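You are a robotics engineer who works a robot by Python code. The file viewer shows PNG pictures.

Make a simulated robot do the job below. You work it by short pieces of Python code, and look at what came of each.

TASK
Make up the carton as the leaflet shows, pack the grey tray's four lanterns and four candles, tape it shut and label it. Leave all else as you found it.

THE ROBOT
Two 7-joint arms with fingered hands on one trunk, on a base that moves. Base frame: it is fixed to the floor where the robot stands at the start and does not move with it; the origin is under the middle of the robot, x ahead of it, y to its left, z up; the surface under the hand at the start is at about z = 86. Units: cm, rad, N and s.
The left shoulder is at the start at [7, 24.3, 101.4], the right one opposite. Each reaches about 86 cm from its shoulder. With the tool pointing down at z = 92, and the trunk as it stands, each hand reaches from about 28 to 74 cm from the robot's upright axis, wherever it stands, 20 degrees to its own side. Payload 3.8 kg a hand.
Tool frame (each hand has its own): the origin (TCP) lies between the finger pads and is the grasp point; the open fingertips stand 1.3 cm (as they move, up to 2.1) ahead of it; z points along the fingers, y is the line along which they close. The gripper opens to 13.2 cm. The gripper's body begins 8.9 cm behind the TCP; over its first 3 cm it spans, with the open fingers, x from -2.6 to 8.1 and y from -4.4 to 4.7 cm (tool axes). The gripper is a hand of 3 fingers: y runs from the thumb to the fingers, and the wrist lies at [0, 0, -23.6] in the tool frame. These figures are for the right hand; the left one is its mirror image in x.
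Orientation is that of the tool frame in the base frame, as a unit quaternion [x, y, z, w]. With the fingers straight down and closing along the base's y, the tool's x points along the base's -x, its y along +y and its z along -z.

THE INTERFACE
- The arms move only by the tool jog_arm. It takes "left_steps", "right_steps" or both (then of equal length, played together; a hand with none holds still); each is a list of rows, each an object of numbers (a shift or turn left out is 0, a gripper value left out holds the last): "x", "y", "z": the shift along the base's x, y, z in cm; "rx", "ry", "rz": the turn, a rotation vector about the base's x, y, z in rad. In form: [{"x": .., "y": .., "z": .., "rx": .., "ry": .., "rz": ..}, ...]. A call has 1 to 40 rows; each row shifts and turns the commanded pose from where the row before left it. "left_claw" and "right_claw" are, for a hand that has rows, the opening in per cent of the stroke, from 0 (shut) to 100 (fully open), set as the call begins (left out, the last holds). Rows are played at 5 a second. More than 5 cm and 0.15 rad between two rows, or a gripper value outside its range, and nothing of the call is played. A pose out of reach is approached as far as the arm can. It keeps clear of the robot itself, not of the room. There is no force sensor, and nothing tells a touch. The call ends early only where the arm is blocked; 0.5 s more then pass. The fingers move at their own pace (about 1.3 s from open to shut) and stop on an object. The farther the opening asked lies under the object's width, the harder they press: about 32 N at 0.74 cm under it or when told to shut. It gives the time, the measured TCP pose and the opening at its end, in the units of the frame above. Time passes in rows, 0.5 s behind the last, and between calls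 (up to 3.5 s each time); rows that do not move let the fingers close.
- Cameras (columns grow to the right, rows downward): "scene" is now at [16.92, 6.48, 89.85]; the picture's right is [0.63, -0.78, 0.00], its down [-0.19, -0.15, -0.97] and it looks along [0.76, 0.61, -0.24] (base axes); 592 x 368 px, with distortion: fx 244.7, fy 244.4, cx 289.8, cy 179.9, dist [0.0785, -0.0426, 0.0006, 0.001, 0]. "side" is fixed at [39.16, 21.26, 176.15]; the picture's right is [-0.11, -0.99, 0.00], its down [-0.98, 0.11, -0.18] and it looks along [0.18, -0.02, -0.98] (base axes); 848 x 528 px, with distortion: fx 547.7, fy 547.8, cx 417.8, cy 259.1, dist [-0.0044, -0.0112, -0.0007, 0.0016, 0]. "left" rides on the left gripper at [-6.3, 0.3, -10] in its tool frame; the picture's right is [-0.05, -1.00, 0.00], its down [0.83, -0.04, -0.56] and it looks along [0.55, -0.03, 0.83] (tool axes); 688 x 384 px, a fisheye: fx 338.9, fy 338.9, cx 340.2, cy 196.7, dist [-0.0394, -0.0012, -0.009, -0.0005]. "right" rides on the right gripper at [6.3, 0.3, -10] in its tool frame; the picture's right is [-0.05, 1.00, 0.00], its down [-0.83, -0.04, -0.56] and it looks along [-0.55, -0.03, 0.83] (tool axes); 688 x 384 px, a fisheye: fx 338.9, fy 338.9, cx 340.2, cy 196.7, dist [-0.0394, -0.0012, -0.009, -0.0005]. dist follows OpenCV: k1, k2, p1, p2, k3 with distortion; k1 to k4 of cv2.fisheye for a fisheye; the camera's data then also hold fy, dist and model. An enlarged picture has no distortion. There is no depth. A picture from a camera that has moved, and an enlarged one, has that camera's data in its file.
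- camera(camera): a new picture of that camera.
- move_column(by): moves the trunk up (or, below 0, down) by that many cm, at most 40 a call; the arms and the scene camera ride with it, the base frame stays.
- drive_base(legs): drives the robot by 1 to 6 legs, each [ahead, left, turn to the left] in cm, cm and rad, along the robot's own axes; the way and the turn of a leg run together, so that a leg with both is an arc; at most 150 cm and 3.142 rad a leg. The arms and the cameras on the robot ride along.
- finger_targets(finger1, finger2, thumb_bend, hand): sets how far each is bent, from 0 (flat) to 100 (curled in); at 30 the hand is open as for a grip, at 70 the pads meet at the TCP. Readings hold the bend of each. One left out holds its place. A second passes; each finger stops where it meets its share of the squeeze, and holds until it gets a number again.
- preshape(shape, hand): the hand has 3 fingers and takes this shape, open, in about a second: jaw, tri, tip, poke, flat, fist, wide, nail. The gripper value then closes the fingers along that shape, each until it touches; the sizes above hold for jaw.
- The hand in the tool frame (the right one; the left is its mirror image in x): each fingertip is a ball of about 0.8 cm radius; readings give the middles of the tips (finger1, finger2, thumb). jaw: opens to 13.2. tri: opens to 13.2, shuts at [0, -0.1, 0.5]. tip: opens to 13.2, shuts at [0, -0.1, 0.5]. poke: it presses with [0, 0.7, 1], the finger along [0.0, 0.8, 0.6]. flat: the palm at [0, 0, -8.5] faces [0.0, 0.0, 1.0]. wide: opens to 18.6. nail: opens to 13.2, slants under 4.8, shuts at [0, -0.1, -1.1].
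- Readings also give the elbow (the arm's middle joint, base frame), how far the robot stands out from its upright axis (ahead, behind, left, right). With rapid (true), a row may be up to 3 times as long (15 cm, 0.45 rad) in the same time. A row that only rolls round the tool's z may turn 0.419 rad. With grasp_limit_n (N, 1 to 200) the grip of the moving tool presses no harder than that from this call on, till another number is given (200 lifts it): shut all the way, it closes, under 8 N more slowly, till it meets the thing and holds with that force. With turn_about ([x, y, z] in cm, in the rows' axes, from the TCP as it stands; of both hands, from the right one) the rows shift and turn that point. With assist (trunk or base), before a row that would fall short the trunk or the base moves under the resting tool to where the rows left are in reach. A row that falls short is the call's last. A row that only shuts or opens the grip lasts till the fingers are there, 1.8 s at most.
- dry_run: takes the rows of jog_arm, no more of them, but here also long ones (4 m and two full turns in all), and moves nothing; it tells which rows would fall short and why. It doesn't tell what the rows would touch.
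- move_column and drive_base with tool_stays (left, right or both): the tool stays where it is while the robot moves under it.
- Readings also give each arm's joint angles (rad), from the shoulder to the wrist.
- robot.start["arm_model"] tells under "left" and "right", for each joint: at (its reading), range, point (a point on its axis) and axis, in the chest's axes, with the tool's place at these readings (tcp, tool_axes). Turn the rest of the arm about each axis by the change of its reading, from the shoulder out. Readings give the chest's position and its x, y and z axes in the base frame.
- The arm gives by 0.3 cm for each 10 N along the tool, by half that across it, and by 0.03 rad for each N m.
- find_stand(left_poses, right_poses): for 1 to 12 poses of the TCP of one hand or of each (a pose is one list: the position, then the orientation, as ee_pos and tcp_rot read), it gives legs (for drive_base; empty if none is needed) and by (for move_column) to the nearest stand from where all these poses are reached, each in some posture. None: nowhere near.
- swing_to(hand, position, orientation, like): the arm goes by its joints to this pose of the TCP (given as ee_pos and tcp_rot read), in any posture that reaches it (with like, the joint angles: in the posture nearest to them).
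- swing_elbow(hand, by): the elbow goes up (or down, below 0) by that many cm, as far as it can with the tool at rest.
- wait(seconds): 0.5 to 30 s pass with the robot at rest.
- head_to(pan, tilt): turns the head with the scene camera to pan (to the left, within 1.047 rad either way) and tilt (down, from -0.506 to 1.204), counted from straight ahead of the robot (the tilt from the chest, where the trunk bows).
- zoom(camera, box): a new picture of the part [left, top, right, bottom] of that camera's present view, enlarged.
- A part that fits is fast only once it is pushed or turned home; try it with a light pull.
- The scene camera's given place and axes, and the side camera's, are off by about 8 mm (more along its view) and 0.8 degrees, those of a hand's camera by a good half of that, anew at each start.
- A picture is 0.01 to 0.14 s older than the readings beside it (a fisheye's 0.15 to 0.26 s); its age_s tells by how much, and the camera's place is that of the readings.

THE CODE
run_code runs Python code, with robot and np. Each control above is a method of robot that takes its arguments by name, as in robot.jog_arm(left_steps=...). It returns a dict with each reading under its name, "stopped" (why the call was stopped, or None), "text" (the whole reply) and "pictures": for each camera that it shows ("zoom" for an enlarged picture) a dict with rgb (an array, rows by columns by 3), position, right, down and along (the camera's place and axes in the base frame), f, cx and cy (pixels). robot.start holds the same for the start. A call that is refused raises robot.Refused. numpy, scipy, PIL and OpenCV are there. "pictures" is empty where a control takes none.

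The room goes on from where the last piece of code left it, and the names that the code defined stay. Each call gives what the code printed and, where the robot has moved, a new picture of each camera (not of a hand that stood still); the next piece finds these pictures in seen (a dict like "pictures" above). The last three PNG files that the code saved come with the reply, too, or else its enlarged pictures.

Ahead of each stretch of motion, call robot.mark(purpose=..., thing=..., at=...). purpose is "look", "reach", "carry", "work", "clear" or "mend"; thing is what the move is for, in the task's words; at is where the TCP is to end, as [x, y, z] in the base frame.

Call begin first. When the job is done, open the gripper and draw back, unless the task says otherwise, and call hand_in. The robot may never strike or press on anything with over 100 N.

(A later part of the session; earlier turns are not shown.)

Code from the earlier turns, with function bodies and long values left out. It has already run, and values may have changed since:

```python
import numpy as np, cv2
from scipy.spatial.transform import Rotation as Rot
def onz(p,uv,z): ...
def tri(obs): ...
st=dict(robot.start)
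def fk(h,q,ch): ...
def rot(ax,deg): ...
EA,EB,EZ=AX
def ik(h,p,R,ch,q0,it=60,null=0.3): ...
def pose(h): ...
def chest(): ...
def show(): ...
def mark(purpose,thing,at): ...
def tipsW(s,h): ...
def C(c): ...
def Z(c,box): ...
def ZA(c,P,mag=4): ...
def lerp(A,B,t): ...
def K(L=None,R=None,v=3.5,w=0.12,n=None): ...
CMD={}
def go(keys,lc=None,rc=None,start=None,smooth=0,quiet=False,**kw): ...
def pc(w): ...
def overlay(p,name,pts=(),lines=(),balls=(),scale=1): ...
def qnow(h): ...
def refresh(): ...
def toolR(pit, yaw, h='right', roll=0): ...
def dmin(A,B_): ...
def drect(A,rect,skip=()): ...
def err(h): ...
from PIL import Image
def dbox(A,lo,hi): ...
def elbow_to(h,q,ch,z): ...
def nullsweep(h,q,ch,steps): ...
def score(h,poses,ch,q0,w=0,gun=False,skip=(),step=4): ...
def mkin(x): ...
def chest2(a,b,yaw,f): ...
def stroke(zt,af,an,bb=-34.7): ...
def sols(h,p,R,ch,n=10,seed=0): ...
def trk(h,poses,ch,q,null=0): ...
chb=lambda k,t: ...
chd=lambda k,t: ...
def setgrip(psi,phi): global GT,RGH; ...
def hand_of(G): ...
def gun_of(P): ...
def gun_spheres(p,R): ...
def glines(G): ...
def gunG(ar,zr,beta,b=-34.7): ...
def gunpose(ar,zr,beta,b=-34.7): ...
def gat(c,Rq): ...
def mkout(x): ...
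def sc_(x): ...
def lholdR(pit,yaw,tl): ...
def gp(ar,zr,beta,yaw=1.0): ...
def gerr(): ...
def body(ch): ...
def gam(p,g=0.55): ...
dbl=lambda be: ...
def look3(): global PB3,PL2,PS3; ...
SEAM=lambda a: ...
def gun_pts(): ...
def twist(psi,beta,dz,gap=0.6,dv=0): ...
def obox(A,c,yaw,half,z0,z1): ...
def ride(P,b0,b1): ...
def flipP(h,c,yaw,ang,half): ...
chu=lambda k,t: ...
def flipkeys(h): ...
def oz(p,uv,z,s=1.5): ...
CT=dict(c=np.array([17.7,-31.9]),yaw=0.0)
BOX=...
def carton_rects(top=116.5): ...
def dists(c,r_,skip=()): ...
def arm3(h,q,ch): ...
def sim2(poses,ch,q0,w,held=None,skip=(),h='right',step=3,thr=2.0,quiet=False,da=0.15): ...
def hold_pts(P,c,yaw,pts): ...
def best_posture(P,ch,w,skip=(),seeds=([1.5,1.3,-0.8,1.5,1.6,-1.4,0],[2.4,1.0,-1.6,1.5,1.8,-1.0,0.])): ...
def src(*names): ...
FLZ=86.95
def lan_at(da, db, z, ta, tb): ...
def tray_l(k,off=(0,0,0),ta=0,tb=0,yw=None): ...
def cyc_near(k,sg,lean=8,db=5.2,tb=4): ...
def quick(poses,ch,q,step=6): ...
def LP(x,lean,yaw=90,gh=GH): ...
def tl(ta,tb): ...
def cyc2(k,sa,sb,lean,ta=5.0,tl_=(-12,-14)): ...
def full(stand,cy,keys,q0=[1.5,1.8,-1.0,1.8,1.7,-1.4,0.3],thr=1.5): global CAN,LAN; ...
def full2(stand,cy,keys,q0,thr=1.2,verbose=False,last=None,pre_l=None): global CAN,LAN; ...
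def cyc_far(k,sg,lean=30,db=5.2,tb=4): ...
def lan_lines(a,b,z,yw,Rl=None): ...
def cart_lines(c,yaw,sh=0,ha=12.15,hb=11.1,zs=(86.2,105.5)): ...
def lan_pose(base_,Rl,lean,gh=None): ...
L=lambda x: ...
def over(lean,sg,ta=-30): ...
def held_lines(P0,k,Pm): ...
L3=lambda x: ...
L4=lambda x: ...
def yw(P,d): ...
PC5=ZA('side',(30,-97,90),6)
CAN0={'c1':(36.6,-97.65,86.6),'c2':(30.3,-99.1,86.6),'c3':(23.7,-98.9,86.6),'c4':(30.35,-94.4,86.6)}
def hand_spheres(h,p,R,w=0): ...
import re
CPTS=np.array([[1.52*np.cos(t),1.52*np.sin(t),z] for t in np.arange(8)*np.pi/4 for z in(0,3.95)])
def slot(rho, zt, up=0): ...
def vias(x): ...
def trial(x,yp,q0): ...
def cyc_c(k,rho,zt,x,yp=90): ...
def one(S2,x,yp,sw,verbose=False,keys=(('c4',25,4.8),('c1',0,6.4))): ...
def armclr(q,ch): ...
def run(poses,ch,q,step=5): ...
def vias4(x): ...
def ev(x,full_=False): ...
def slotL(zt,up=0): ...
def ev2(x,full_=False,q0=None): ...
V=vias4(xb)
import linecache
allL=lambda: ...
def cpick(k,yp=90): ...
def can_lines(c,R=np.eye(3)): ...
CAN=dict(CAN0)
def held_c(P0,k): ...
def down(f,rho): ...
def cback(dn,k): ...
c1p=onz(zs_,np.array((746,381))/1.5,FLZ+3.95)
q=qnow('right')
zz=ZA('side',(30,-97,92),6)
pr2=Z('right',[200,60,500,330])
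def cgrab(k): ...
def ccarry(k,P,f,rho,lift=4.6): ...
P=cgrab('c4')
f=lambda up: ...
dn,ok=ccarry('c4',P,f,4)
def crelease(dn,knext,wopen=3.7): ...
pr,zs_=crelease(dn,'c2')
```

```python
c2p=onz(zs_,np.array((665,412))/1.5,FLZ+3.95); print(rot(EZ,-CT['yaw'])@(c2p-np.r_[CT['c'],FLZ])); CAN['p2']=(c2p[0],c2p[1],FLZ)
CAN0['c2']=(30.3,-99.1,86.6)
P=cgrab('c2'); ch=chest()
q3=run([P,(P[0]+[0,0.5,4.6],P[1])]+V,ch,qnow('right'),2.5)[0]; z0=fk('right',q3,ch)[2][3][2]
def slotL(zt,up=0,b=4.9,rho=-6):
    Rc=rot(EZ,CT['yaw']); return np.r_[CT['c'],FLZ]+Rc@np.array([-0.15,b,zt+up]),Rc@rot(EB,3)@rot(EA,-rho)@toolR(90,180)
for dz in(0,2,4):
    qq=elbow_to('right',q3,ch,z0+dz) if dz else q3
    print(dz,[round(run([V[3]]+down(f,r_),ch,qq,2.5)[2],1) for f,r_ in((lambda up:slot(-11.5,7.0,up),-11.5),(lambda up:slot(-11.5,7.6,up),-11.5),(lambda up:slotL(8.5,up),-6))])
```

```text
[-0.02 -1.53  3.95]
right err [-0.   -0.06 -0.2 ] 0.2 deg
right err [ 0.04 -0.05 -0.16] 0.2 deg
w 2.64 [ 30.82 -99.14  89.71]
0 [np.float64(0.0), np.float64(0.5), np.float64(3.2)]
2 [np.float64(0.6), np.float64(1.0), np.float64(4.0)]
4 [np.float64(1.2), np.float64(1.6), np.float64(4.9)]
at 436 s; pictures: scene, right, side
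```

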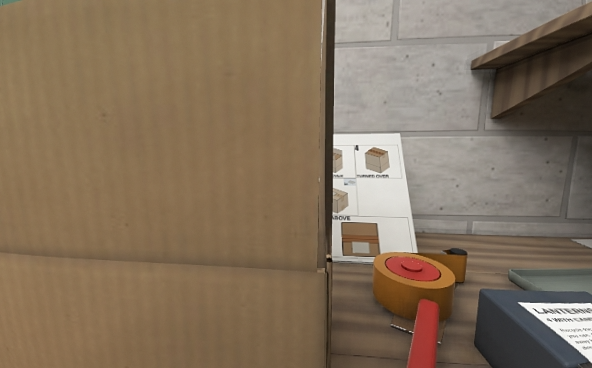

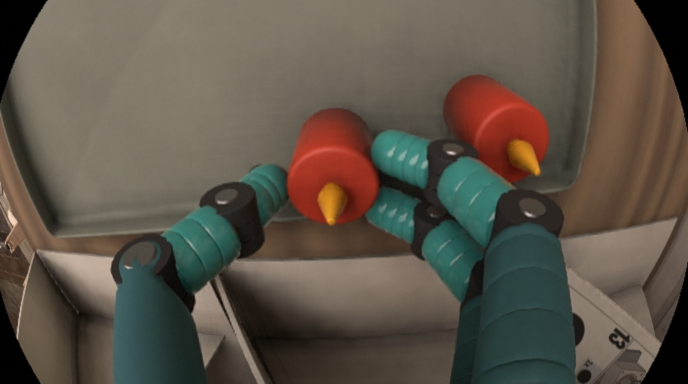

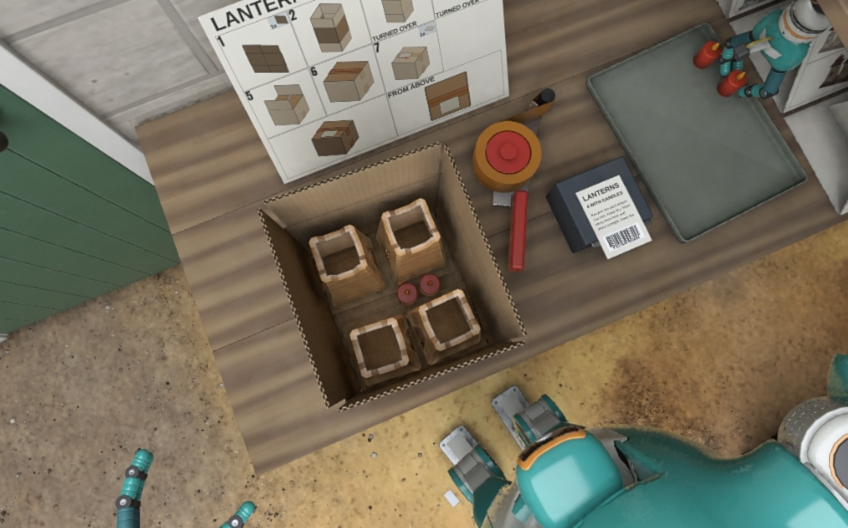

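```python
BG=-0.15
f=lambda up:slot(-10,7.25,up); print(rot(EZ,-CT['yaw'])@(f(0)[0]-np.r_[CT['c'],FLZ]))
dn,ok=ccarry('c2',P,f,-10); print(ok); show()
```

```text
[-0.05  1.38  7.25]
r [ 30.3 -98.6  94.9] q [ 1.65  1.56 -2.08  0.97  2.19 -1.23 -0.18] err 0.0 marg 0.49 elb [  3. -91. 127.] {}
r [ 20.  -84.9  94. ] q [ 1.94  1.82 -2.15  1.94  1.61 -1.19  0.71] err 0.0 marg 0.41 elb [ -5. -95. 129.] {}
r [ 12.9 -79.4 104.5] q [ 2.16  2.15 -1.92  2.35  1.62 -1.5  -0.37] err 0.0 marg 0.16 elb [-14. -98. 127.] {}
r [ 11.8 -51.4 123. ] q [ 2.43  1.47 -1.65  2.05  2.28 -1.37 -0.28] err 0.0 marg 0.15 elb [ -0. -86. 139.] {}
r [ 17.8 -33.7 123. ] q [ 2.33  0.82 -1.65  1.39  2.37 -1.41 -0.33] err 0.0 marg 0.49 elb [  7. -67. 142.] {}
r [ 17.5 -33.  112. ] q [ 2.27  0.68 -1.77  1.49  2.25 -1.31 -0.21] err 0.0 marg 0.51 elb [  9. -63. 139.] {}
r [ 17.5 -30.1 105.2] q [ 2.17  0.65 -1.8   1.56  2.16 -1.08 -0.15] err 0.0 marg 0.64 elb [ 10. -62. 136.] {}
r [ 17.5 -30.1  98.2] q [ 2.08  0.6  -1.87  1.59  2.07 -0.94 -0.1 ] err 0.0 marg 0.69 elb [ 12. -61. 133.] {'mid': (1.3, 'f'), 'nL': (1.2, 'f')}
r [ 17.5 -30.1  94.2] q [ 2.03  0.56 -1.91  1.59  2.02 -0.87 -0.08] err 0.0 marg 0.65 elb [ 12. -60. 131.] {'mid': (0.9, 'f'), 'nL': (0.5, 'cam'), 'p2': (0.1, 'tip'), 'wR': (0.8, 'fore'), 'far': (1.1, 'palm'), 'nR': (0.9, 'palm')}
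right err [0.03 0.12 0.02] 0.2 deg
(0.12610335123145433, 'p2', 'tip') 2.5
right err [ 0.05 -0.   -0.16] 0.4 deg
True
left [  3.49   1.72 103.17] z [ 0.65 -0.68 -0.34] y [0.73 0.69 0.  ] w 13.15 q [ 0.15  0.78  0.61  1.78  1.9  -1.57  0.64] elb [-33.45   3.1   96.7 ]
right [ 17.51 -30.1   94.04] z [ 0.01  0.17 -0.99] y [0.02 0.99 0.17] w 2.5 q [ 2.    0.56 -1.88  1.58  1.99 -0.89 -0.07] elb [ 12.35 -60.41 130.73]
base [-25.75 -44.54  14.5 ] trunk [-48.2, -0.1] t 446.1
at 446 s; pictures: scene, right, side
```

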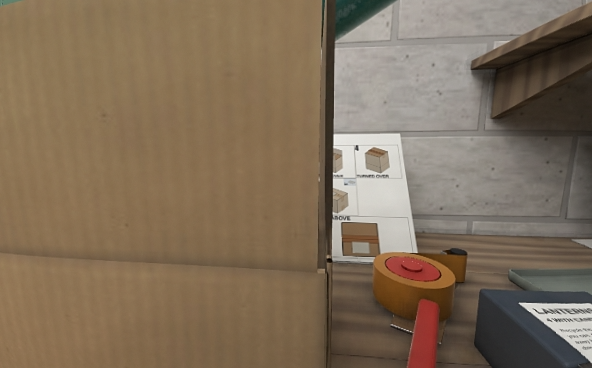

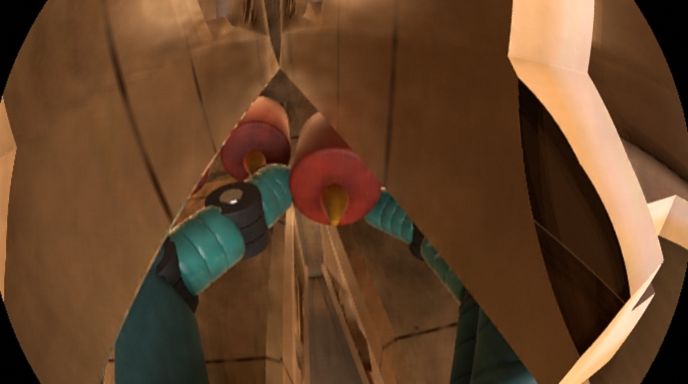

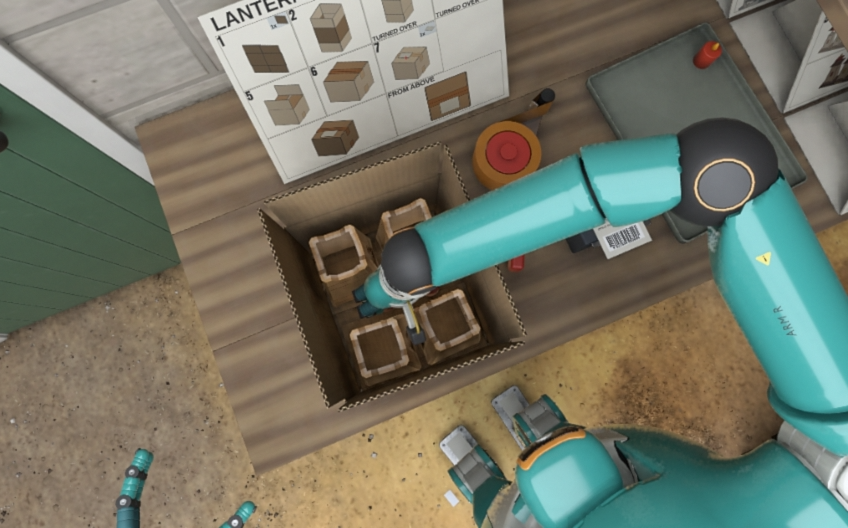

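```python
pr,zs_=crelease(dn,'c1',3.6)
```

```text
r [ 17.5 -30.1  98.2] q [ 2.05  0.6  -1.84  1.59  2.05 -0.97 -0.09] err 0.0 marg 0.71 elb [ 12. -61. 133.] {'mid': (1.1, 'f'), 'nL': (1.0, 'f'), 'p2': (1.5, 'tip')}
r [ 17.5 -30.1 105.2] q [ 2.14  0.65 -1.77  1.55  2.14 -1.1  -0.14] err 0.0 marg 0.72 elb [ 11. -62. 136.] {'mid': (1.5, 'f'), 'nL': (1.4, 'f')}
r [ 17.5 -33.  112. ] q [ 2.25  0.69 -1.74  1.48  2.23 -1.33 -0.2 ] err 0.0 marg 0.63 elb [  9. -63. 139.] {}
r [ 17.8 -33.7 123. ] q [ 2.31  0.82 -1.62  1.38  2.35 -1.43 -0.32] err 0.0 marg 0.51 elb [  7. -67. 141.] {}
r [ 11.8 -51.4 123. ] q [ 2.4   1.47 -1.61  2.05  2.27 -1.38 -0.27] err 0.0 marg 0.47 elb [ -0. -86. 139.] {}
r [ 12.9 -79.4 104.5] q [ 2.13  2.14 -1.9   2.35  1.63 -1.49 -0.37] err 0.0 marg 0.16 elb [-14. -98. 127.] {}
r [ 20.  -84.9  94. ] q [ 1.92  1.82 -2.13  1.94  1.61 -1.2   0.71] err 0.0 marg 0.19 elb [ -5. -95. 129.] {}
r [ 36.3 -97.3  94.8] q [ 1.47  1.21 -1.99  0.36  2.34 -1.42 -0.38] err 0.0 marg 0.32 elb [ 10. -84. 121.] {'shelf': (1.1, 'fore')}
r [ 36.6 -97.6  90.4] q [ 1.34  1.11 -1.94  0.19  2.39 -1.4  -0.45] err 0.2 marg 0.15 elb [ 10. -83. 117.] {}
right err [ 0.03  0.   -0.12] 0.4 deg
right err [ 0.09  0.01 -0.09] 0.3 deg
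right err [ 0.18 -0.03 -0.09] 0.2 deg
left [  3.48   1.71 103.15] z [ 0.65 -0.68 -0.34] y [0.72 0.69 0.  ] w 13.15 q [ 0.14  0.78  0.6   1.78  1.9  -1.57  0.64] elb [-33.35   3.37  96.59]
right [ 36.53 -97.33  94.66] z [-0.  0. -1.] y [ 1.  0. -0.] w 4.76 q [ 1.43  1.16 -1.95  0.26  2.33 -1.46 -0.42] elb [ 10.23 -83.47 119.8 ]
base [-25.75 -44.54  14.5 ] trunk [-48.2, -0.1] t 457.1
settled left [-0.04 -0.14  0.07]
at 457 s; pictures: scene, right, side, a.png, c.png
```

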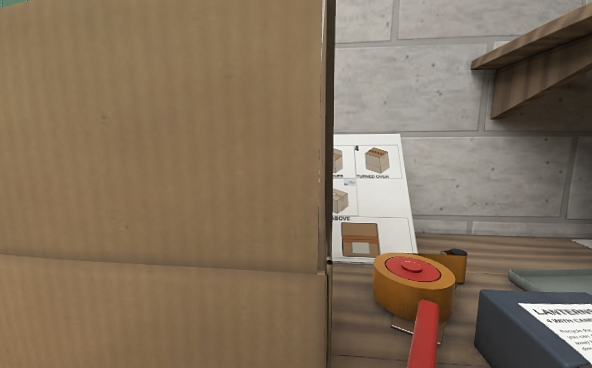

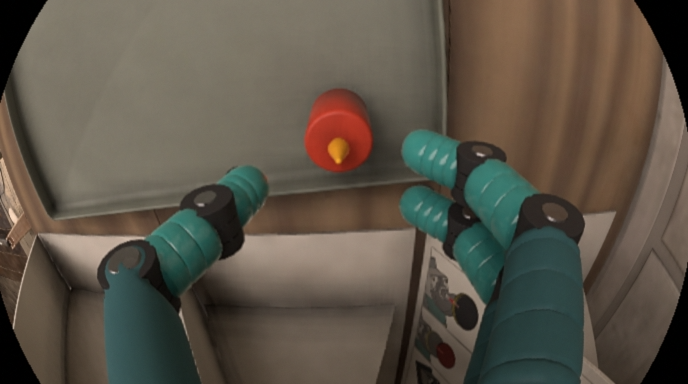

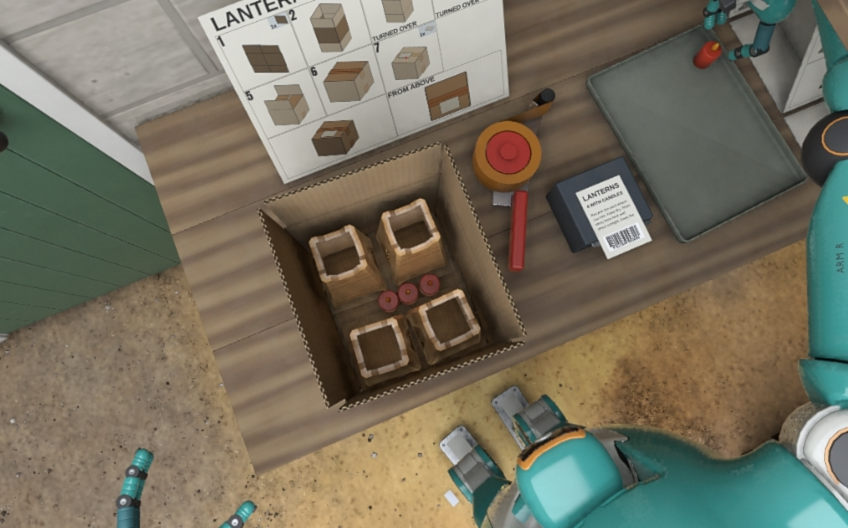

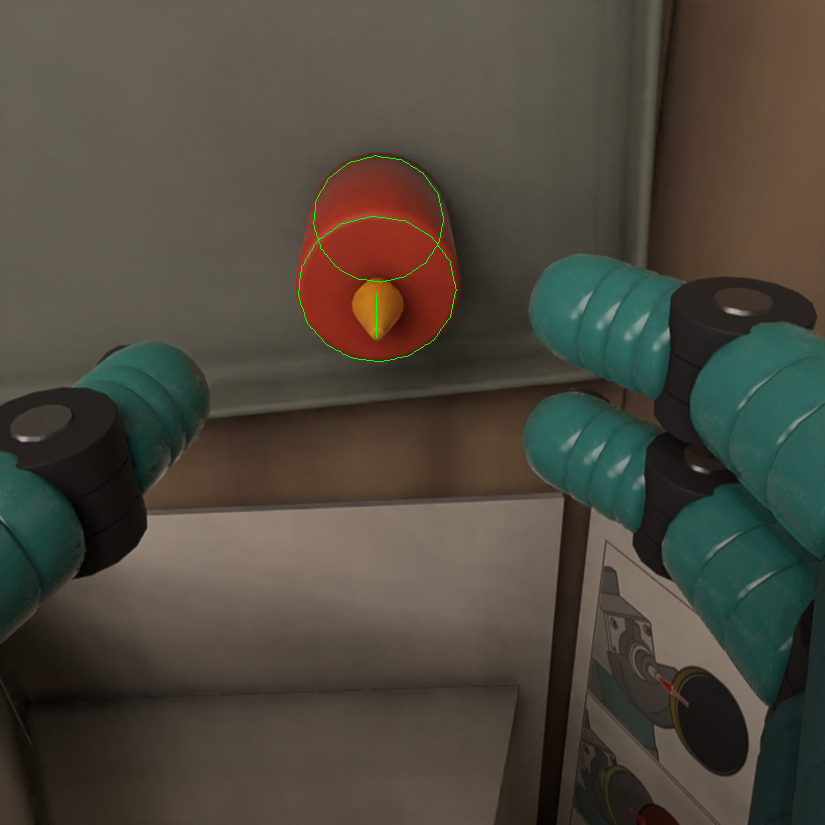

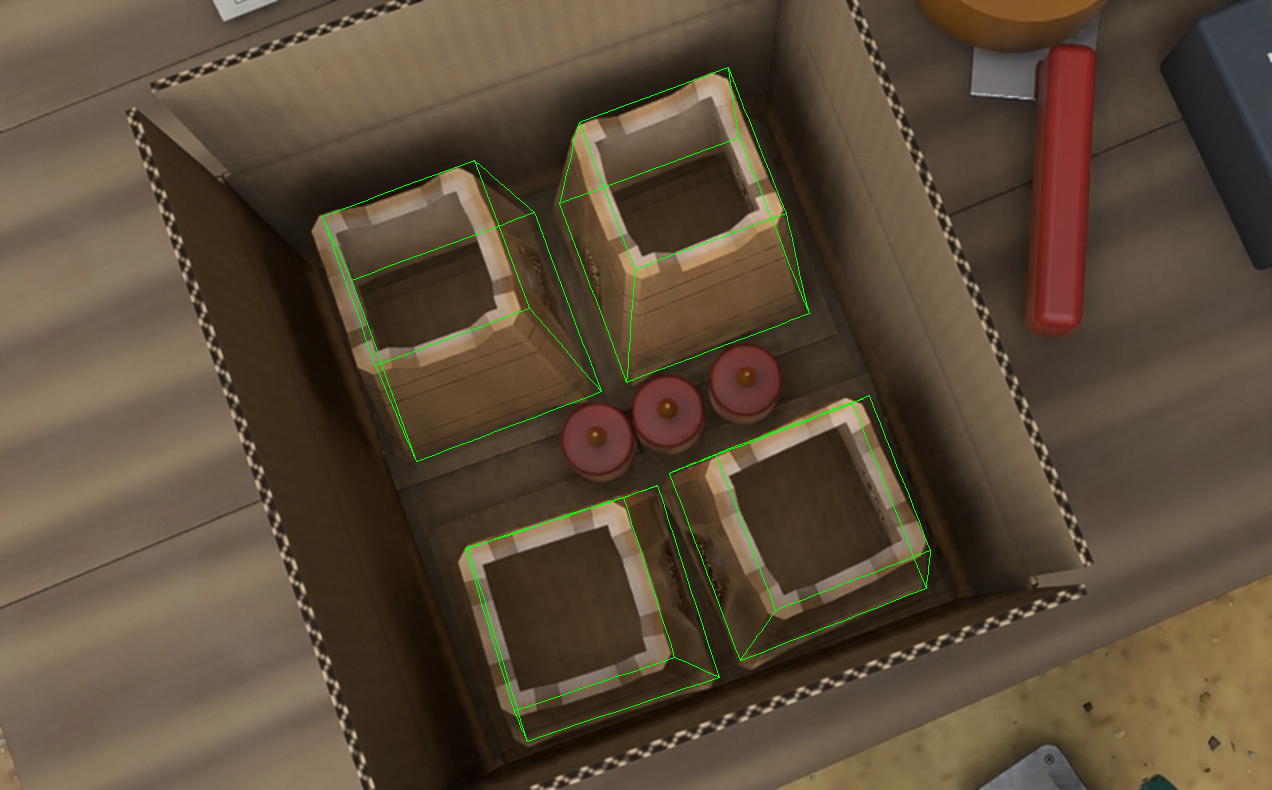

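```python
c3p=onz(zs_,np.array((597,439))/1.5,FLZ+3.95); print(rot(EZ,-CT['yaw'])@(c3p-np.r_[CT['c'],FLZ])); CAN['p3']=(c3p[0],c3p[1],FLZ)
a,b,z=CAN0['c1']; P=(np.array([a-0.1,b,z+3.65]),rot(EB,-6)@toolR(90,90))
mark('reach','candle',P[0])
go([K(R=(P[0]+[-0.1,0.1,2.5],P[1]),v=1.3,w=0.06),K(R=P,v=1.3)],start=CMD.copy()); go([K(R=P,n=1)],rc=0,start=CMD.copy(),grasp_limit_n=10); print('w',st['right_width'],tipsW(st,'right'))
f=lambda up:slotL(8.55,up,b=5.2,rho=-6)
dn,ok=ccarry('c1',P,f,-6,lift=3.5); print(ok); show()
```

```text
[-0.07  1.67  3.95]
right err [-0.01  0.14  0.07] 0.5 deg
right err [-0.01  0.15  0.07] 0.5 deg
w 2.51 [[ 38.64 -96.29  90.05]
 [ 38.51 -98.65  90.03]
 [ 34.47 -97.45  89.71]]
r [ 36.4 -97.1  93.8] q [ 1.51  1.39 -1.95  0.73  2.24 -1.19 -0.24] err 0.0 marg 0.59 elb [  6. -88. 124.] {}
r [ 20.  -84.9  94. ] q [ 1.89  1.82 -2.11  1.94  1.61 -1.2   0.71] err 0.0 marg 0.46 elb [ -5. -95. 129.] {}
r [ 12.9 -79.4 104.5] q [ 2.12  2.14 -1.89  2.35  1.63 -1.48 -0.37] err 0.0 marg 0.17 elb [-14. -98. 127.] {}
r [ 11.8 -51.4 123. ] q [ 2.39  1.47 -1.61  2.05  2.27 -1.38 -0.27] err 0.0 marg 0.16 elb [ -0. -86. 139.] {}
r [ 17.8 -33.7 123. ] q [ 2.3   0.82 -1.62  1.38  2.35 -1.43 -0.32] err 0.0 marg 0.51 elb [  7. -67. 141.] {}
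r [ 17.5 -33.  112. ] q [ 2.25  0.66 -1.75  1.45  2.23 -1.36 -0.2 ] err 0.0 marg 0.54 elb [  9. -62. 139.] {}
r [ 17.4 -26.3 106.5] q [ 2.14  0.48 -1.74  1.28  2.23 -1.27 -0.22] err 0.0 marg 0.63 elb [ 10. -57. 135.] {'wL': (0.3, 'f')}
r [ 17.4 -26.3  99.5] q [ 2.05  0.44 -1.8   1.32  2.17 -1.14 -0.19] err 0.0 marg 0.65 elb [ 11. -56. 132.] {'wL': (0.3, 'f'), 'nL': (1.1, 'tip'), 'mid': (1.3, 'f')}
r [ 17.4 -26.3  95.5] q [ 2.    0.41 -1.83  1.33  2.13 -1.07 -0.18] err 0.0 marg 0.72 elb [ 11. -56. 129.] {'wL': (0.3, 'f'), 'mid': (1.0, 'f'), 'nL': (0.5, 'cam'), 'p3': (1.1, 'load')}
right err [ 0.4  -0.04 -0.33] 0.5 deg
(0.28397533951447523, 'wL', 'f') 2.44
right err [-0.09 -0.07 -0.04] 0.7 deg
True
left [  3.48   1.71 103.17] z [ 0.65 -0.68 -0.34] y [0.73 0.69 0.  ] w 13.15 q [ 0.14  0.78  0.6   1.78  1.9  -1.57  0.64] elb [-33.25   3.21  96.49]
right [ 17.36 -26.34  95.46] z [-0.04  0.1  -0.99] y [0.02 0.99 0.1 ] w 2.5 q [ 1.99  0.41 -1.81  1.34  2.1  -1.08 -0.16] elb [ 11.62 -55.8  129.22]
base [-25.75 -44.54  14.5 ] trunk [-48.2, -0.1] t 471.6
at 472 s; pictures: scene, right, side
```

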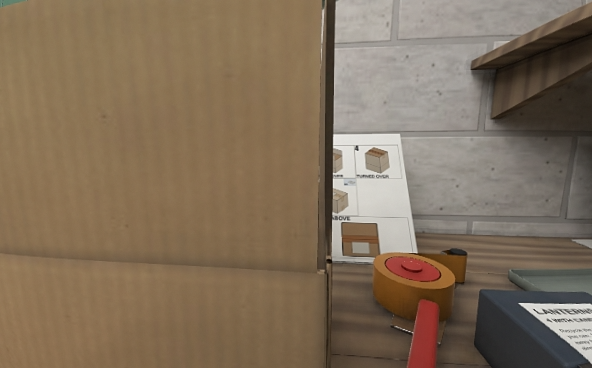

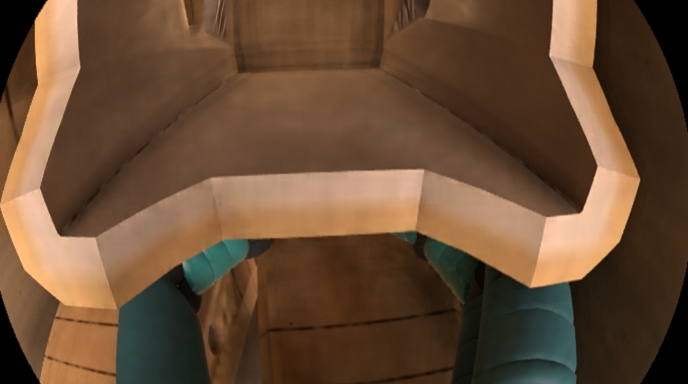

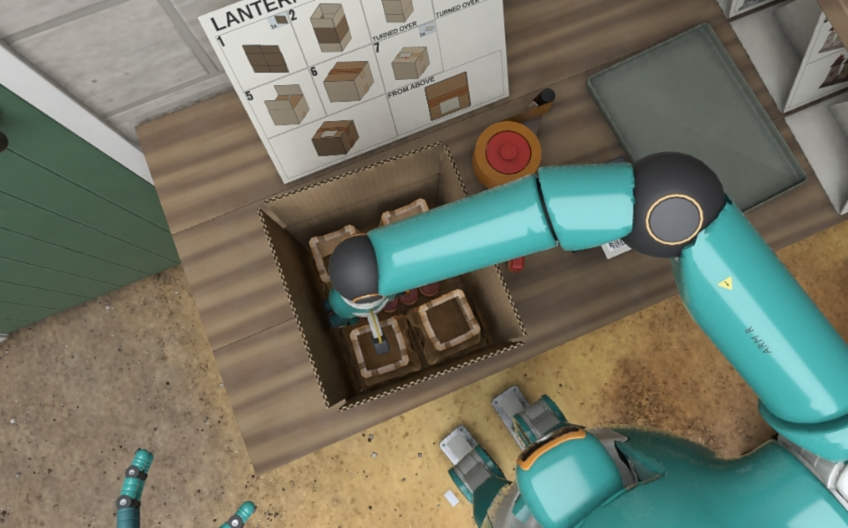

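```python
mark('clear','candle',dn[0][0])
go([K(R=dn[3],n=1)],rc=pc(3.6),start=CMD.copy())
ok=go([K(R=(dn[2][0]+[0,-0.2,0],dn[2][1]),v=1.8),K(R=(dn[1][0]+[0,-1.5,0],dn[1][1]),v=3),K(R=dn[0],v=3.5)],start=CMD.copy(),smooth=1)
refresh(); PIN=C('right'); Image.fromarray(PIN['rgb']).resize((1376,768)).save('b.png')
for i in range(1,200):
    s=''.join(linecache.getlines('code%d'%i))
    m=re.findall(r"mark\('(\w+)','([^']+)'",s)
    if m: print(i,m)
```

```text
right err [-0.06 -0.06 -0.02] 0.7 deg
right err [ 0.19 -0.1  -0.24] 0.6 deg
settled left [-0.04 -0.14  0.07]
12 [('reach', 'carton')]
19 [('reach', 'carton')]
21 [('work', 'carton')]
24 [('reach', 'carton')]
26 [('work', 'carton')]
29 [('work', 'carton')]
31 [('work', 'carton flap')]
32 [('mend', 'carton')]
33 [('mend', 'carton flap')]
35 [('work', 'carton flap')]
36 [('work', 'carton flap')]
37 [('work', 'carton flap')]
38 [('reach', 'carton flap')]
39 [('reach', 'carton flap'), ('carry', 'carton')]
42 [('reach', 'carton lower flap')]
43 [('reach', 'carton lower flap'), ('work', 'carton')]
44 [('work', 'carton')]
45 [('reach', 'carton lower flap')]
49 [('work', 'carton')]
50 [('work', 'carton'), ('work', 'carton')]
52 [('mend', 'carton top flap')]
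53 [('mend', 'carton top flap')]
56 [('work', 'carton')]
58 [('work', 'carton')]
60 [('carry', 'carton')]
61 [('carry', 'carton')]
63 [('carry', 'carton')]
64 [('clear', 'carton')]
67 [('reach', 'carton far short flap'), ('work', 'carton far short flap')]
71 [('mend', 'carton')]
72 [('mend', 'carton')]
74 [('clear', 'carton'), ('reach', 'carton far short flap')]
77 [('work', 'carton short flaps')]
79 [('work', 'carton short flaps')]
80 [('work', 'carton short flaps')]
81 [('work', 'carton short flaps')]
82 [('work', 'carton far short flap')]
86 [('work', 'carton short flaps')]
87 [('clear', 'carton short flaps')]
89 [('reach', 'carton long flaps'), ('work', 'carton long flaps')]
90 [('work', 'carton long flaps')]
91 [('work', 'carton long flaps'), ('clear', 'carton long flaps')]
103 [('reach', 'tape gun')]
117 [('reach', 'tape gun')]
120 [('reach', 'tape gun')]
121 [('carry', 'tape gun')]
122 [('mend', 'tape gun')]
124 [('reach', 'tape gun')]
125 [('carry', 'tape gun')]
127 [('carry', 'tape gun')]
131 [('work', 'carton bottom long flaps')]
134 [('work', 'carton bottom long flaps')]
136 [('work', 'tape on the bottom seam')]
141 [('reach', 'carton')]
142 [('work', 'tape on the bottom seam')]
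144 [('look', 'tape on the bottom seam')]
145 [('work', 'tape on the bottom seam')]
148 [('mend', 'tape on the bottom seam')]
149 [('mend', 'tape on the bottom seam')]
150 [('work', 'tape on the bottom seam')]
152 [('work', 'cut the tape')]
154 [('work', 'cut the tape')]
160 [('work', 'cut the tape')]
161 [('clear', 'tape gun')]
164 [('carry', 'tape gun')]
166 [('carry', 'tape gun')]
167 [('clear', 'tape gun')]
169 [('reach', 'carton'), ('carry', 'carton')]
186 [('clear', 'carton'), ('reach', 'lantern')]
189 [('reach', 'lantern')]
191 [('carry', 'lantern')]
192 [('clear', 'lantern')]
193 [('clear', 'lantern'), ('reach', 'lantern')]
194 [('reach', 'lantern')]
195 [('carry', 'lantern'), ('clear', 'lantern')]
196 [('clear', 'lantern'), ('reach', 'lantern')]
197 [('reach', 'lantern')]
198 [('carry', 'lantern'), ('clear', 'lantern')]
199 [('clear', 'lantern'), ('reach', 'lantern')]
at 475 s; pictures: scene, right, side, b.png
```

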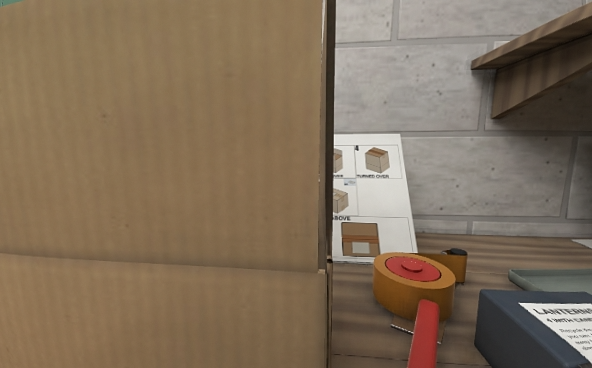

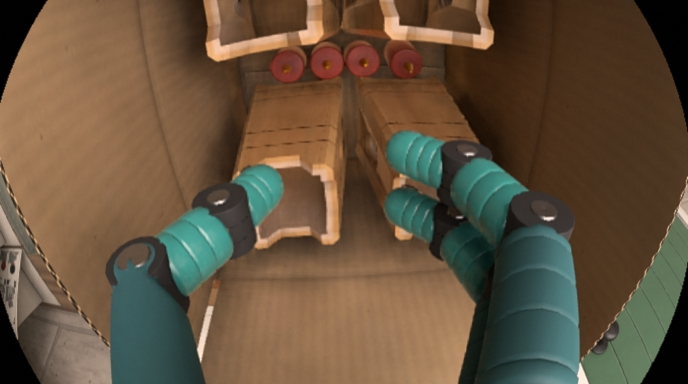

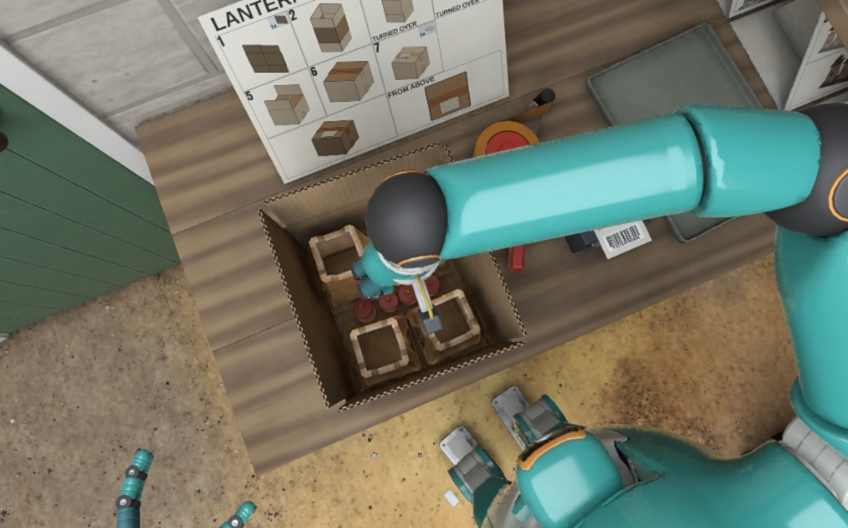

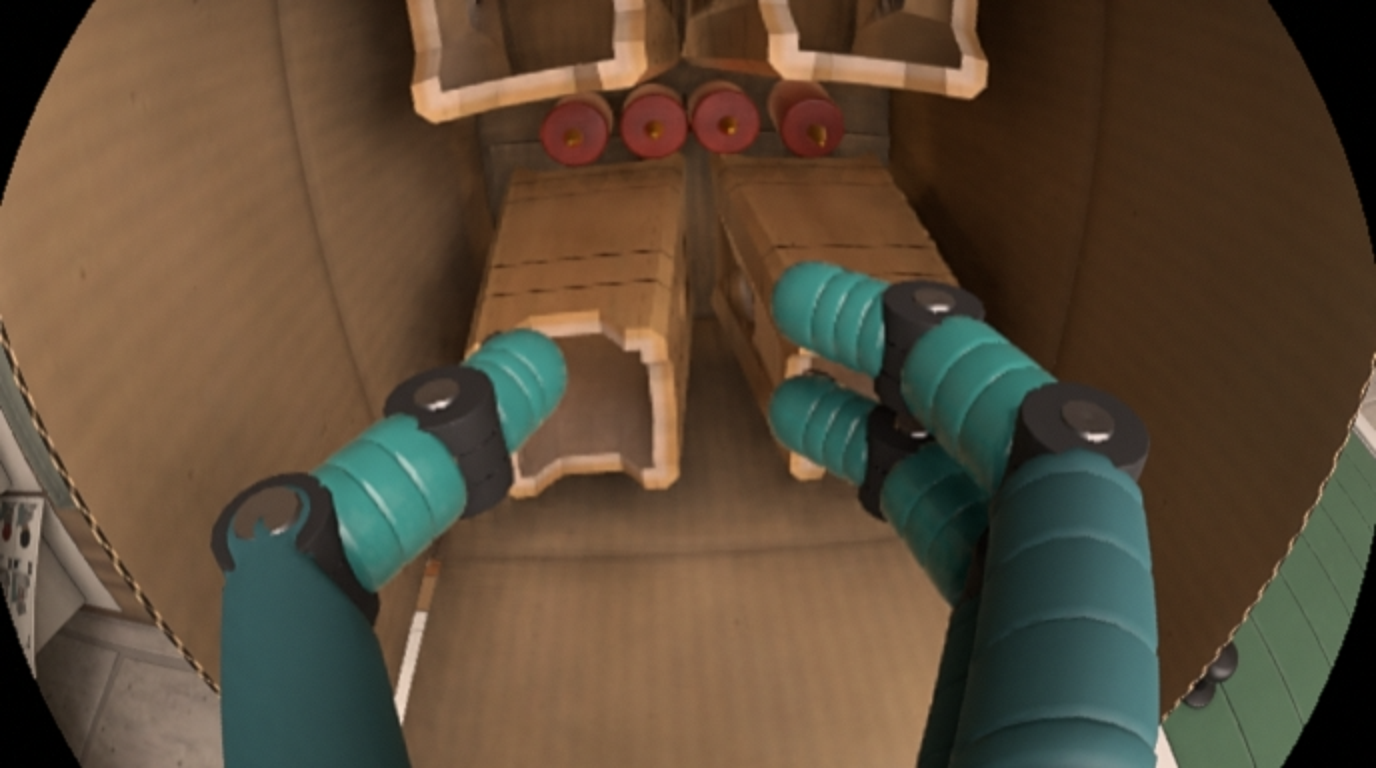

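```python
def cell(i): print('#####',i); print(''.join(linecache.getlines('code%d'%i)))
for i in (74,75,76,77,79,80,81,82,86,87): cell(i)
```

```text
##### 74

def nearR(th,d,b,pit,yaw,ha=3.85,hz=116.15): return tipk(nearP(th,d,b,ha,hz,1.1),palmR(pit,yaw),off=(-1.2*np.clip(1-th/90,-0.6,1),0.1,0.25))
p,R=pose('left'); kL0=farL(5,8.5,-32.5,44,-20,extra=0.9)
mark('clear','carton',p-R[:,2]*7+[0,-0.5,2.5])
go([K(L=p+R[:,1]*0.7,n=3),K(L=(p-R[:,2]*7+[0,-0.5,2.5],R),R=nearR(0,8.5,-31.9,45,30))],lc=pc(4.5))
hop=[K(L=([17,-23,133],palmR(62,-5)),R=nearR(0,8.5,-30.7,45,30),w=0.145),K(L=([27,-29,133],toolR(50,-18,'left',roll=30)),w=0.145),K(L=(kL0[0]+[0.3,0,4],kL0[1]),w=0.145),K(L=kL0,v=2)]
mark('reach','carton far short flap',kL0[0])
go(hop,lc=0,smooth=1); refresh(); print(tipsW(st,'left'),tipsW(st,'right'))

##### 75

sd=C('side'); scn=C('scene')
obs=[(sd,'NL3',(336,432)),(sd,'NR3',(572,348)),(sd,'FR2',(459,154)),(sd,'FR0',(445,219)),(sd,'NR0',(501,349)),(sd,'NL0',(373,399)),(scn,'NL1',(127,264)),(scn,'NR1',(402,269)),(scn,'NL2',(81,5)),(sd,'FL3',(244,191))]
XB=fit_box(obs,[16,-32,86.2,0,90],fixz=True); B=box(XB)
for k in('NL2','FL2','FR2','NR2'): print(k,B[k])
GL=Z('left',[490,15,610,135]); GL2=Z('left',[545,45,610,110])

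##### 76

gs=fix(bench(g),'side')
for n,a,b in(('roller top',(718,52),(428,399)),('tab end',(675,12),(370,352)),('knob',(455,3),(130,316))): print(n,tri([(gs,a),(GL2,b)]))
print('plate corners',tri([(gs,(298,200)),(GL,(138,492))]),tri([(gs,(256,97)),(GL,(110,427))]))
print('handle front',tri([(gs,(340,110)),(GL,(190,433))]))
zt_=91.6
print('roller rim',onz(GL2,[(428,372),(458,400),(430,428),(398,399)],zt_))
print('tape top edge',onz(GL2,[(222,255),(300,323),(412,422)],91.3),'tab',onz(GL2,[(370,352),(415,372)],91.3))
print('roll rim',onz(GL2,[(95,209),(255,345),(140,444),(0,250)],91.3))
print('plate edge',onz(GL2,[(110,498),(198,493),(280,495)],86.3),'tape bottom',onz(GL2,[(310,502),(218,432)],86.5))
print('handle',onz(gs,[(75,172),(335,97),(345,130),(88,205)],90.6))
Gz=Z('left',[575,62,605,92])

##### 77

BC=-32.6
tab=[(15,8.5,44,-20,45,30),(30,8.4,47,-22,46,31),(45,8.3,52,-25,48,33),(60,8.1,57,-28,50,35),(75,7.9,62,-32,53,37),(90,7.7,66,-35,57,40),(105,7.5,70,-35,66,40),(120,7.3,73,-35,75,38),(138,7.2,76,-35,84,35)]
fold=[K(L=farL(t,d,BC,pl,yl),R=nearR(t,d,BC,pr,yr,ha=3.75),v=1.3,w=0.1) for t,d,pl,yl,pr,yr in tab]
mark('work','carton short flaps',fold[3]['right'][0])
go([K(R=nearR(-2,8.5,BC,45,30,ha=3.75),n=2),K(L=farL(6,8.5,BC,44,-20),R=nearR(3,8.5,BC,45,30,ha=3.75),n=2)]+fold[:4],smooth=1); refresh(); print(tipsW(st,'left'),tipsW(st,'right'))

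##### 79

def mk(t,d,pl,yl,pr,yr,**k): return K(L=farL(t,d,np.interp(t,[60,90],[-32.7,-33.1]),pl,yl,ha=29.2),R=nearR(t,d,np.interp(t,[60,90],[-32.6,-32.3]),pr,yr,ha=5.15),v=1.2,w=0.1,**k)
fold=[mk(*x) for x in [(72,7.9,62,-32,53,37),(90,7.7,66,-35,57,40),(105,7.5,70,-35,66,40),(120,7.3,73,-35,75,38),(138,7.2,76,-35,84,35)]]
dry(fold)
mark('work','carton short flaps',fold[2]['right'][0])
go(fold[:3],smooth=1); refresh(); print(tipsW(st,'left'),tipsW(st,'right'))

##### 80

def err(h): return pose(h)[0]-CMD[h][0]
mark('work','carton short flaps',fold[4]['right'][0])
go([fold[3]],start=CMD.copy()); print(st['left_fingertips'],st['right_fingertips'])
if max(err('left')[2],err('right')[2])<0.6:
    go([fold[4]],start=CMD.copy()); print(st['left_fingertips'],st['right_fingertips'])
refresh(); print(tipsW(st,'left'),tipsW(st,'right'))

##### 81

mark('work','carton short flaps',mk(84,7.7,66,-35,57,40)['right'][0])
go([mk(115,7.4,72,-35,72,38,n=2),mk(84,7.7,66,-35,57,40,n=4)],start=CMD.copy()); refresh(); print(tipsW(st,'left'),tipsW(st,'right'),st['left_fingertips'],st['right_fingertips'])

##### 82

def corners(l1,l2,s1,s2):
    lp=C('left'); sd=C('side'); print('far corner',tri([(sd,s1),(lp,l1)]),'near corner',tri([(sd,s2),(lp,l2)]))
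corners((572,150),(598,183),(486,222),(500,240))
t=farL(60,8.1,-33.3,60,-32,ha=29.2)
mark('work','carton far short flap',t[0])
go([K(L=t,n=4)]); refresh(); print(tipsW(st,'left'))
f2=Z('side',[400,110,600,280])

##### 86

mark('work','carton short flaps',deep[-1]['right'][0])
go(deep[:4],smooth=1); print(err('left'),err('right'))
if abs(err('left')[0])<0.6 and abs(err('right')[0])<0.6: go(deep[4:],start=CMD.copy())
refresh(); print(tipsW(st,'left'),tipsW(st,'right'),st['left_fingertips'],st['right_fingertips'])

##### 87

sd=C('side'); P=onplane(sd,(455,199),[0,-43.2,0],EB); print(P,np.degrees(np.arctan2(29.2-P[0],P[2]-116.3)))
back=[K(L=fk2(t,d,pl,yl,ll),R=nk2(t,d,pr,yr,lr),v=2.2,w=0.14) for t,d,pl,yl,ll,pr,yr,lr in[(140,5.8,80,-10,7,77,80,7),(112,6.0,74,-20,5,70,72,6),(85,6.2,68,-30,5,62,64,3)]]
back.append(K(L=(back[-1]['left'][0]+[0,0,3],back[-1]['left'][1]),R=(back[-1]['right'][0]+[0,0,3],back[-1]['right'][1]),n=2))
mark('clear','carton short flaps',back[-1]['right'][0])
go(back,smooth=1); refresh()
at 475 s; pictures: none, as the robot has not moved
```

```python
HA,HB,HZS,HZL,FL_=12.05,10.95,105.15,105.52,11.0
def cw(p): return np.r_[CT['c'],0]+rot(EZ,CT['yaw'])@np.array(p,float)
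def cR(R): return rot(EZ,CT['yaw'])@R
FD={'N':(np.array([-HA,0,HZS]),EA),'F':(np.array([HA,0,HZS]),-EA),'L':(np.array([0,HB,HZL]),-EB),'R':(np.array([0,-HB,HZL]),EB)}
def fpt(k,th,d,s,o=1.05):
    h,n=FD[k]; t=np.radians(th); along=EB if k in'NF' else EA
    return cw(h+s*along+d*(n*np.sin(t)+EZ*np.cos(t))+o*(-n*np.cos(t)+EZ*np.sin(t)))
def frect(k,th):
    w=10.5 if k in'NF' else 11.9; p0=fpt(k,th,0,-w,0); return (p0,fpt(k,th,0,w,0)-p0,fpt(k,th,FL_,-w,0)-p0)
def flines(TH_):
    L_=[]
    for k,t in TH_.items():
        p,u,v=frect(k,t); c=[p,p+u,p+u+v,p+v]; L_+=list(zip(c,c[1:]+c[:1]))
    return L_
def tipat(P,R,loc): return (np.array(P)-R@np.array(loc,float),R)
WL=6.5; TY=WL/2+0.8
RLs=cR(toolR(80,-90,'left')); RRs=cR(toolR(90,180))
def Lnear(th,d=8.1,o=1.05): return tipat(fpt('N',th,d,5.3,o),RLs,(0,-TY,0.45))
def Rfar(th,d=8.2,o=1.05,lean=None):
    lean=np.interp(th,[0,90],[12,0]) if lean is None else lean
    return tipat(fpt('F',th,d,-5.4,o),rot(EB,-lean)@RRs,(1.2,0.2,0.25))
def Rright(th,d=8.2,o=1.05,s=5.0):
    R=cR(rot(EA,np.interp(th,[0,90],[42,30]))@toolR(90,180)); return tipat(fpt('R',th,d,s,o),R,(0,0,0.25))
WH=8.0; TYH=WH/2+0.8; RLh=cR(toolR(62,0,'left'))
def Lleft(th,d=None,o=1.05,s=-7.0):
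    d=np.interp(th,[0,90],[8.3,6.9]) if d is None else d
    return tipat(fpt('L',th,d,s,o),RLh,(0.6,TYH,0.5))
def chk(rows,ql,qr,ch,step=2.5):
    # rows: (Lpose,Rpose,wl,wr,angles)
    for A,B_ in zip(rows[:-1],rows[1:]):
        n=int(max(1,*[np.ceil(max(np.linalg.norm(B_[i][0]-A[i][0])/step,Rot.from_matrix(B_[i][1]@A[i][1].T).magnitude()/0.15)) for i in(0,1)])); w={}; mm=[9,9]; ee=0
        for j in range(1,n+1):
            t=j/n; Pl=lerp(A[0],B_[0],t); Pr=lerp(A[1],B_[1],t); an={k:A[4][k]*(1-t)+B_[4][k]*t for k in A[4]}
            ql,e1,m1=ik('left',*Pl,ch,ql,it=5,null=0); qr,e2,m2=ik('right',*Pr,ch,qr,it=5,null=0); mm=[min(mm[0],m1),min(mm[1],m2)]; ee=max(ee,e1,e2)
            SL=hand_spheres('left',*Pl,B_[2])+arm3('left',ql,ch); SR=hand_spheres('right',*Pr,B_[3])+arm3('right',qr,ch)
            o={'LR':dmin(SL,SR)}
            for nm,S in(('l',SL),('r',SR)):
                for k in an: o[nm+k]=drect(S,frect(k,an[k]))
            o['rshelf']=dbox(SR,*BOX['shelf']); o['lbody']=dmin(SL[:-3],body(ch)[:3]); o['rbody']=dmin(SR[:-3],body(ch)[:3])
            for k,v in o.items():
                if v[0]<1.3 and(k not in w or v[0]<w[k][0]): w[k]=(float(v[0]),)+tuple(v[1:])
        print([int(x) for x in B_[4].values()],'m %.2f %.2f e %.1f'%(*mm,ee),w)
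    return ql,qr
an=lambda N,F,L_,R_:dict(N=N,F=F,L=L_,R=R_)
up_=lambda P,dz,da=0,db=0:(P[0]+[da,db,dz],P[1])
refresh(); PL0=pose('left'); PR0=pose('right')
rowsA=[(PL0,PR0,13,3.6,an(0,0,0,0)),
 ((np.array([3,-6,114.]),lerp(PL0,Lnear(0),0.45)[1]),(cw((2,-4,118.5)),RRs),WL,0,an(0,0,0,0)),
 ((np.array([6,-17,121.]),lerp(PL0,Lnear(0),0.85)[1]),up_(Rfar(-6),5.8,-4.5),WL,0,an(0,0,0,0)),
 (up_(Lnear(-6),6),up_(Rfar(-8),5.5),WL,0,an(0,0,0,0)),(Lnear(-6),Rfar(-8),WL,0,an(0,0,0,0))]
rowsB=[(Lnear(n_),Rfar(f_),WL,0,an(max(n_,0),f_,0,0)) for n_,f_ in((-1,5),(10,22),(22,42),(35,62),(52,78),(70,88),(82,91),(91,91))]
ql,qr=chk(rowsA+rowsB,qnow('left'),qnow('right'),chest()); print(ql.round(2),qr.round(2))
LH=Lnear(91)
rowsC=[rowsB[-1],(LH,up_(Rfar(91),12.3,0,-0.3),WL,0,an(90,90,0,0)),(LH,up_(Rright(-8),5.8),WL,0,an(90,90,0,0)),(LH,Rright(-8),WL,0,an(90,90,0,0))]+[(LH,Rright(t),WL,0,an(90,90,0,t)) for t in(10,30,50,70,89)]
ql,qr=chk(rowsC,ql,qr,chest()); print(ql.round(2),qr.round(2))
RH=Rright(89)
rowsD=[rowsC[-1],(up_(LH,12.5,-1,-0.5),RH,WH,0,an(90,90,0,89)),(up_(Lleft(-7),5.6),RH,WH,0,an(90,90,0,89)),(Lleft(-7),RH,WH,0,an(90,90,0,89))]+[(Lleft(t),RH,WH,0,an(90,90,t,89)) for t in(10,30,50,70,90)]
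ql,qr=chk(rowsD,ql,qr,chest()); print(ql.round(2),qr.round(2))
```

```text
[0, 0, 0, 0] m 0.24 0.45 e 0.0 {}
[0, 0, 0, 0] m 0.00 0.45 e 0.0 {}
[0, 0, 0, 0] m 0.00 0.47 e 0.0 {}
[0, 0, 0, 0] m 0.03 0.51 e 0.0 {'lN': (1.0, 'tip'), 'rF': (0.5, 'f')}
[0, 5, 0, 0] m 0.08 0.60 e 0.0 {'lN': (0.3, 'tip'), 'rF': (-0.3, 'f')}
[10, 22, 0, 0] m 0.07 0.59 e 0.0 {'lN': (0.2, 'tip'), 'rF': (0.2, 'tip'), 'rR': (1.1, 'f')}
[22, 42, 0, 0] m 0.07 0.60 e 0.0 {'lN': (0.2, 'tip'), 'rF': (0.2, 'tip'), 'rR': (0.6, 'f')}
[35, 62, 0, 0] m 0.08 0.62 e 0.0 {'lN': (0.2, 'tip'), 'rF': (0.2, 'tip'), 'rR': (0.6, 'f')}
[52, 78, 0, 0] m 0.10 0.66 e 0.0 {'lN': (0.2, 'tip'), 'rF': (0.2, 'tip'), 'rR': (0.6, 'f')}
[70, 88, 0, 0] m 0.12 0.67 e 0.0 {'lN': (0.1, 'tip'), 'rF': (0.2, 'tip'), 'rR': (0.6, 'f')}
[82, 91, 0, 0] m 0.16 0.68 e 0.0 {'lN': (0.2, 'tip'), 'lF': (1.2, 'tip'), 'rF': (0.2, 'tip'), 'rR': (0.6, 'f')}
[91, 91, 0, 0] m 0.17 0.68 e 0.0 {'lN': (0.2, 'tip'), 'lF': (-0.1, 'tip'), 'lL': (0.9, 'palm'), 'rF': (0.2, 'tip'), 'rR': (0.6, 'f')}
[ 1.48  0.71 -0.82  1.56  1.61 -1.83  0.88] [ 2.12  0.71 -1.8   1.44  2.13 -1.33 -0.29]
[90, 90, 0, 0] m 0.17 0.42 e 0.0 {'lN': (0.0, 'tip'), 'lF': (-0.2, 'tip'), 'lL': (0.9, 'palm'), 'rR': (0.5, 'f')}
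[90, 90, 0, 0] m 0.17 0.47 e 0.0 {'lN': (0.0, 'tip'), 'lF': (-0.2, 'tip'), 'lL': (0.9, 'palm')}
[90, 90, 0, 0] m 0.17 0.49 e 0.0 {'lN': (0.0, 'tip'), 'lF': (-0.2, 'tip'), 'lL': (0.9, 'palm'), 'rR': (1.2, 'tip')}
[90, 90, 0, 10] m 0.17 0.54 e 0.0 {'lN': (0.0, 'tip'), 'lF': (-0.2, 'tip'), 'lL': (0.9, 'palm'), 'rR': (0.1, 'tip')}
[90, 90, 0, 30] m 0.17 0.58 e 0.0 {'lN': (0.0, 'tip'), 'lF': (-0.2, 'tip'), 'lL': (0.9, 'palm'), 'rR': (0.1, 'tip')}
[90, 90, 0, 50] m 0.17 0.62 e 0.0 {'lN': (0.0, 'tip'), 'lF': (-0.2, 'tip'), 'lL': (0.9, 'palm'), 'rR': (0.2, 'tip')}
[90, 90, 0, 70] m 0.17 0.66 e 0.0 {'lN': (0.0, 'tip'), 'lF': (-0.2, 'tip'), 'lL': (0.9, 'palm'), 'rR': (0.2, 'tip')}
[90, 90, 0, 89] m 0.17 0.69 e 0.0 {'lN': (0.0, 'tip'), 'lF': (-0.2, 'tip'), 'lL': (0.9, 'palm'), 'rR': (0.1, 'tip'), 'rF': (0.7, 'tip')}
[ 1.48  0.71 -0.82  1.56  1.61 -1.83  0.88] [ 2.    0.98 -1.72  1.71  2.15 -0.83 -0.36]
[90, 90, 0, 89] m 0.00 0.71 e 0.0 {'rF': (0.7, 'tip'), 'rR': (0.1, 'tip')}
[90, 90, 0, 89] m 0.04 0.71 e 0.0 {'rF': (0.7, 'tip'), 'rR': (0.1, 'tip')}
[90, 90, 0, 89] m 0.20 0.71 e 0.0 {'rF': (0.7, 'tip'), 'rR': (0.1, 'tip'), 'lL': (1.1, 'f')}
[90, 90, 10, 89] m 0.16 0.71 e 0.0 {'lL': (0.2, 'tip'), 'rF': (0.7, 'tip'), 'rR': (0.1, 'tip')}
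[90, 90, 30, 89] m 0.08 0.71 e 0.0 {'lL': (0.1, 'tip'), 'rF': (0.7, 'tip'), 'rR': (0.1, 'tip')}
[90, 90, 50, 89] m 0.02 0.71 e 0.0 {'lL': (0.0, 'tip'), 'rF': (0.7, 'tip'), 'rR': (0.1, 'tip')}
[90, 90, 70, 89] m 0.00 0.71 e 0.0 {'lL': (-0.1, 'tip'), 'rF': (0.7, 'tip'), 'rR': (0.1, 'tip')}
[90, 90, 90, 89] m 0.00 0.71 e 0.0 {'lN': (0.3, 'tip'), 'lL': (-0.1, 'tip'), 'lR': (0.4, 'tip'), 'rF': (0.7, 'tip'), 'rR': (0.1, 'tip')}
[ 1.47  0.67 -0.85  2.24  1.22 -1.88  3.  ] [ 2.    0.98 -1.72  1.71  2.15 -0.83 -0.36]
at 475 s; pictures: none, as the robot has not moved
```

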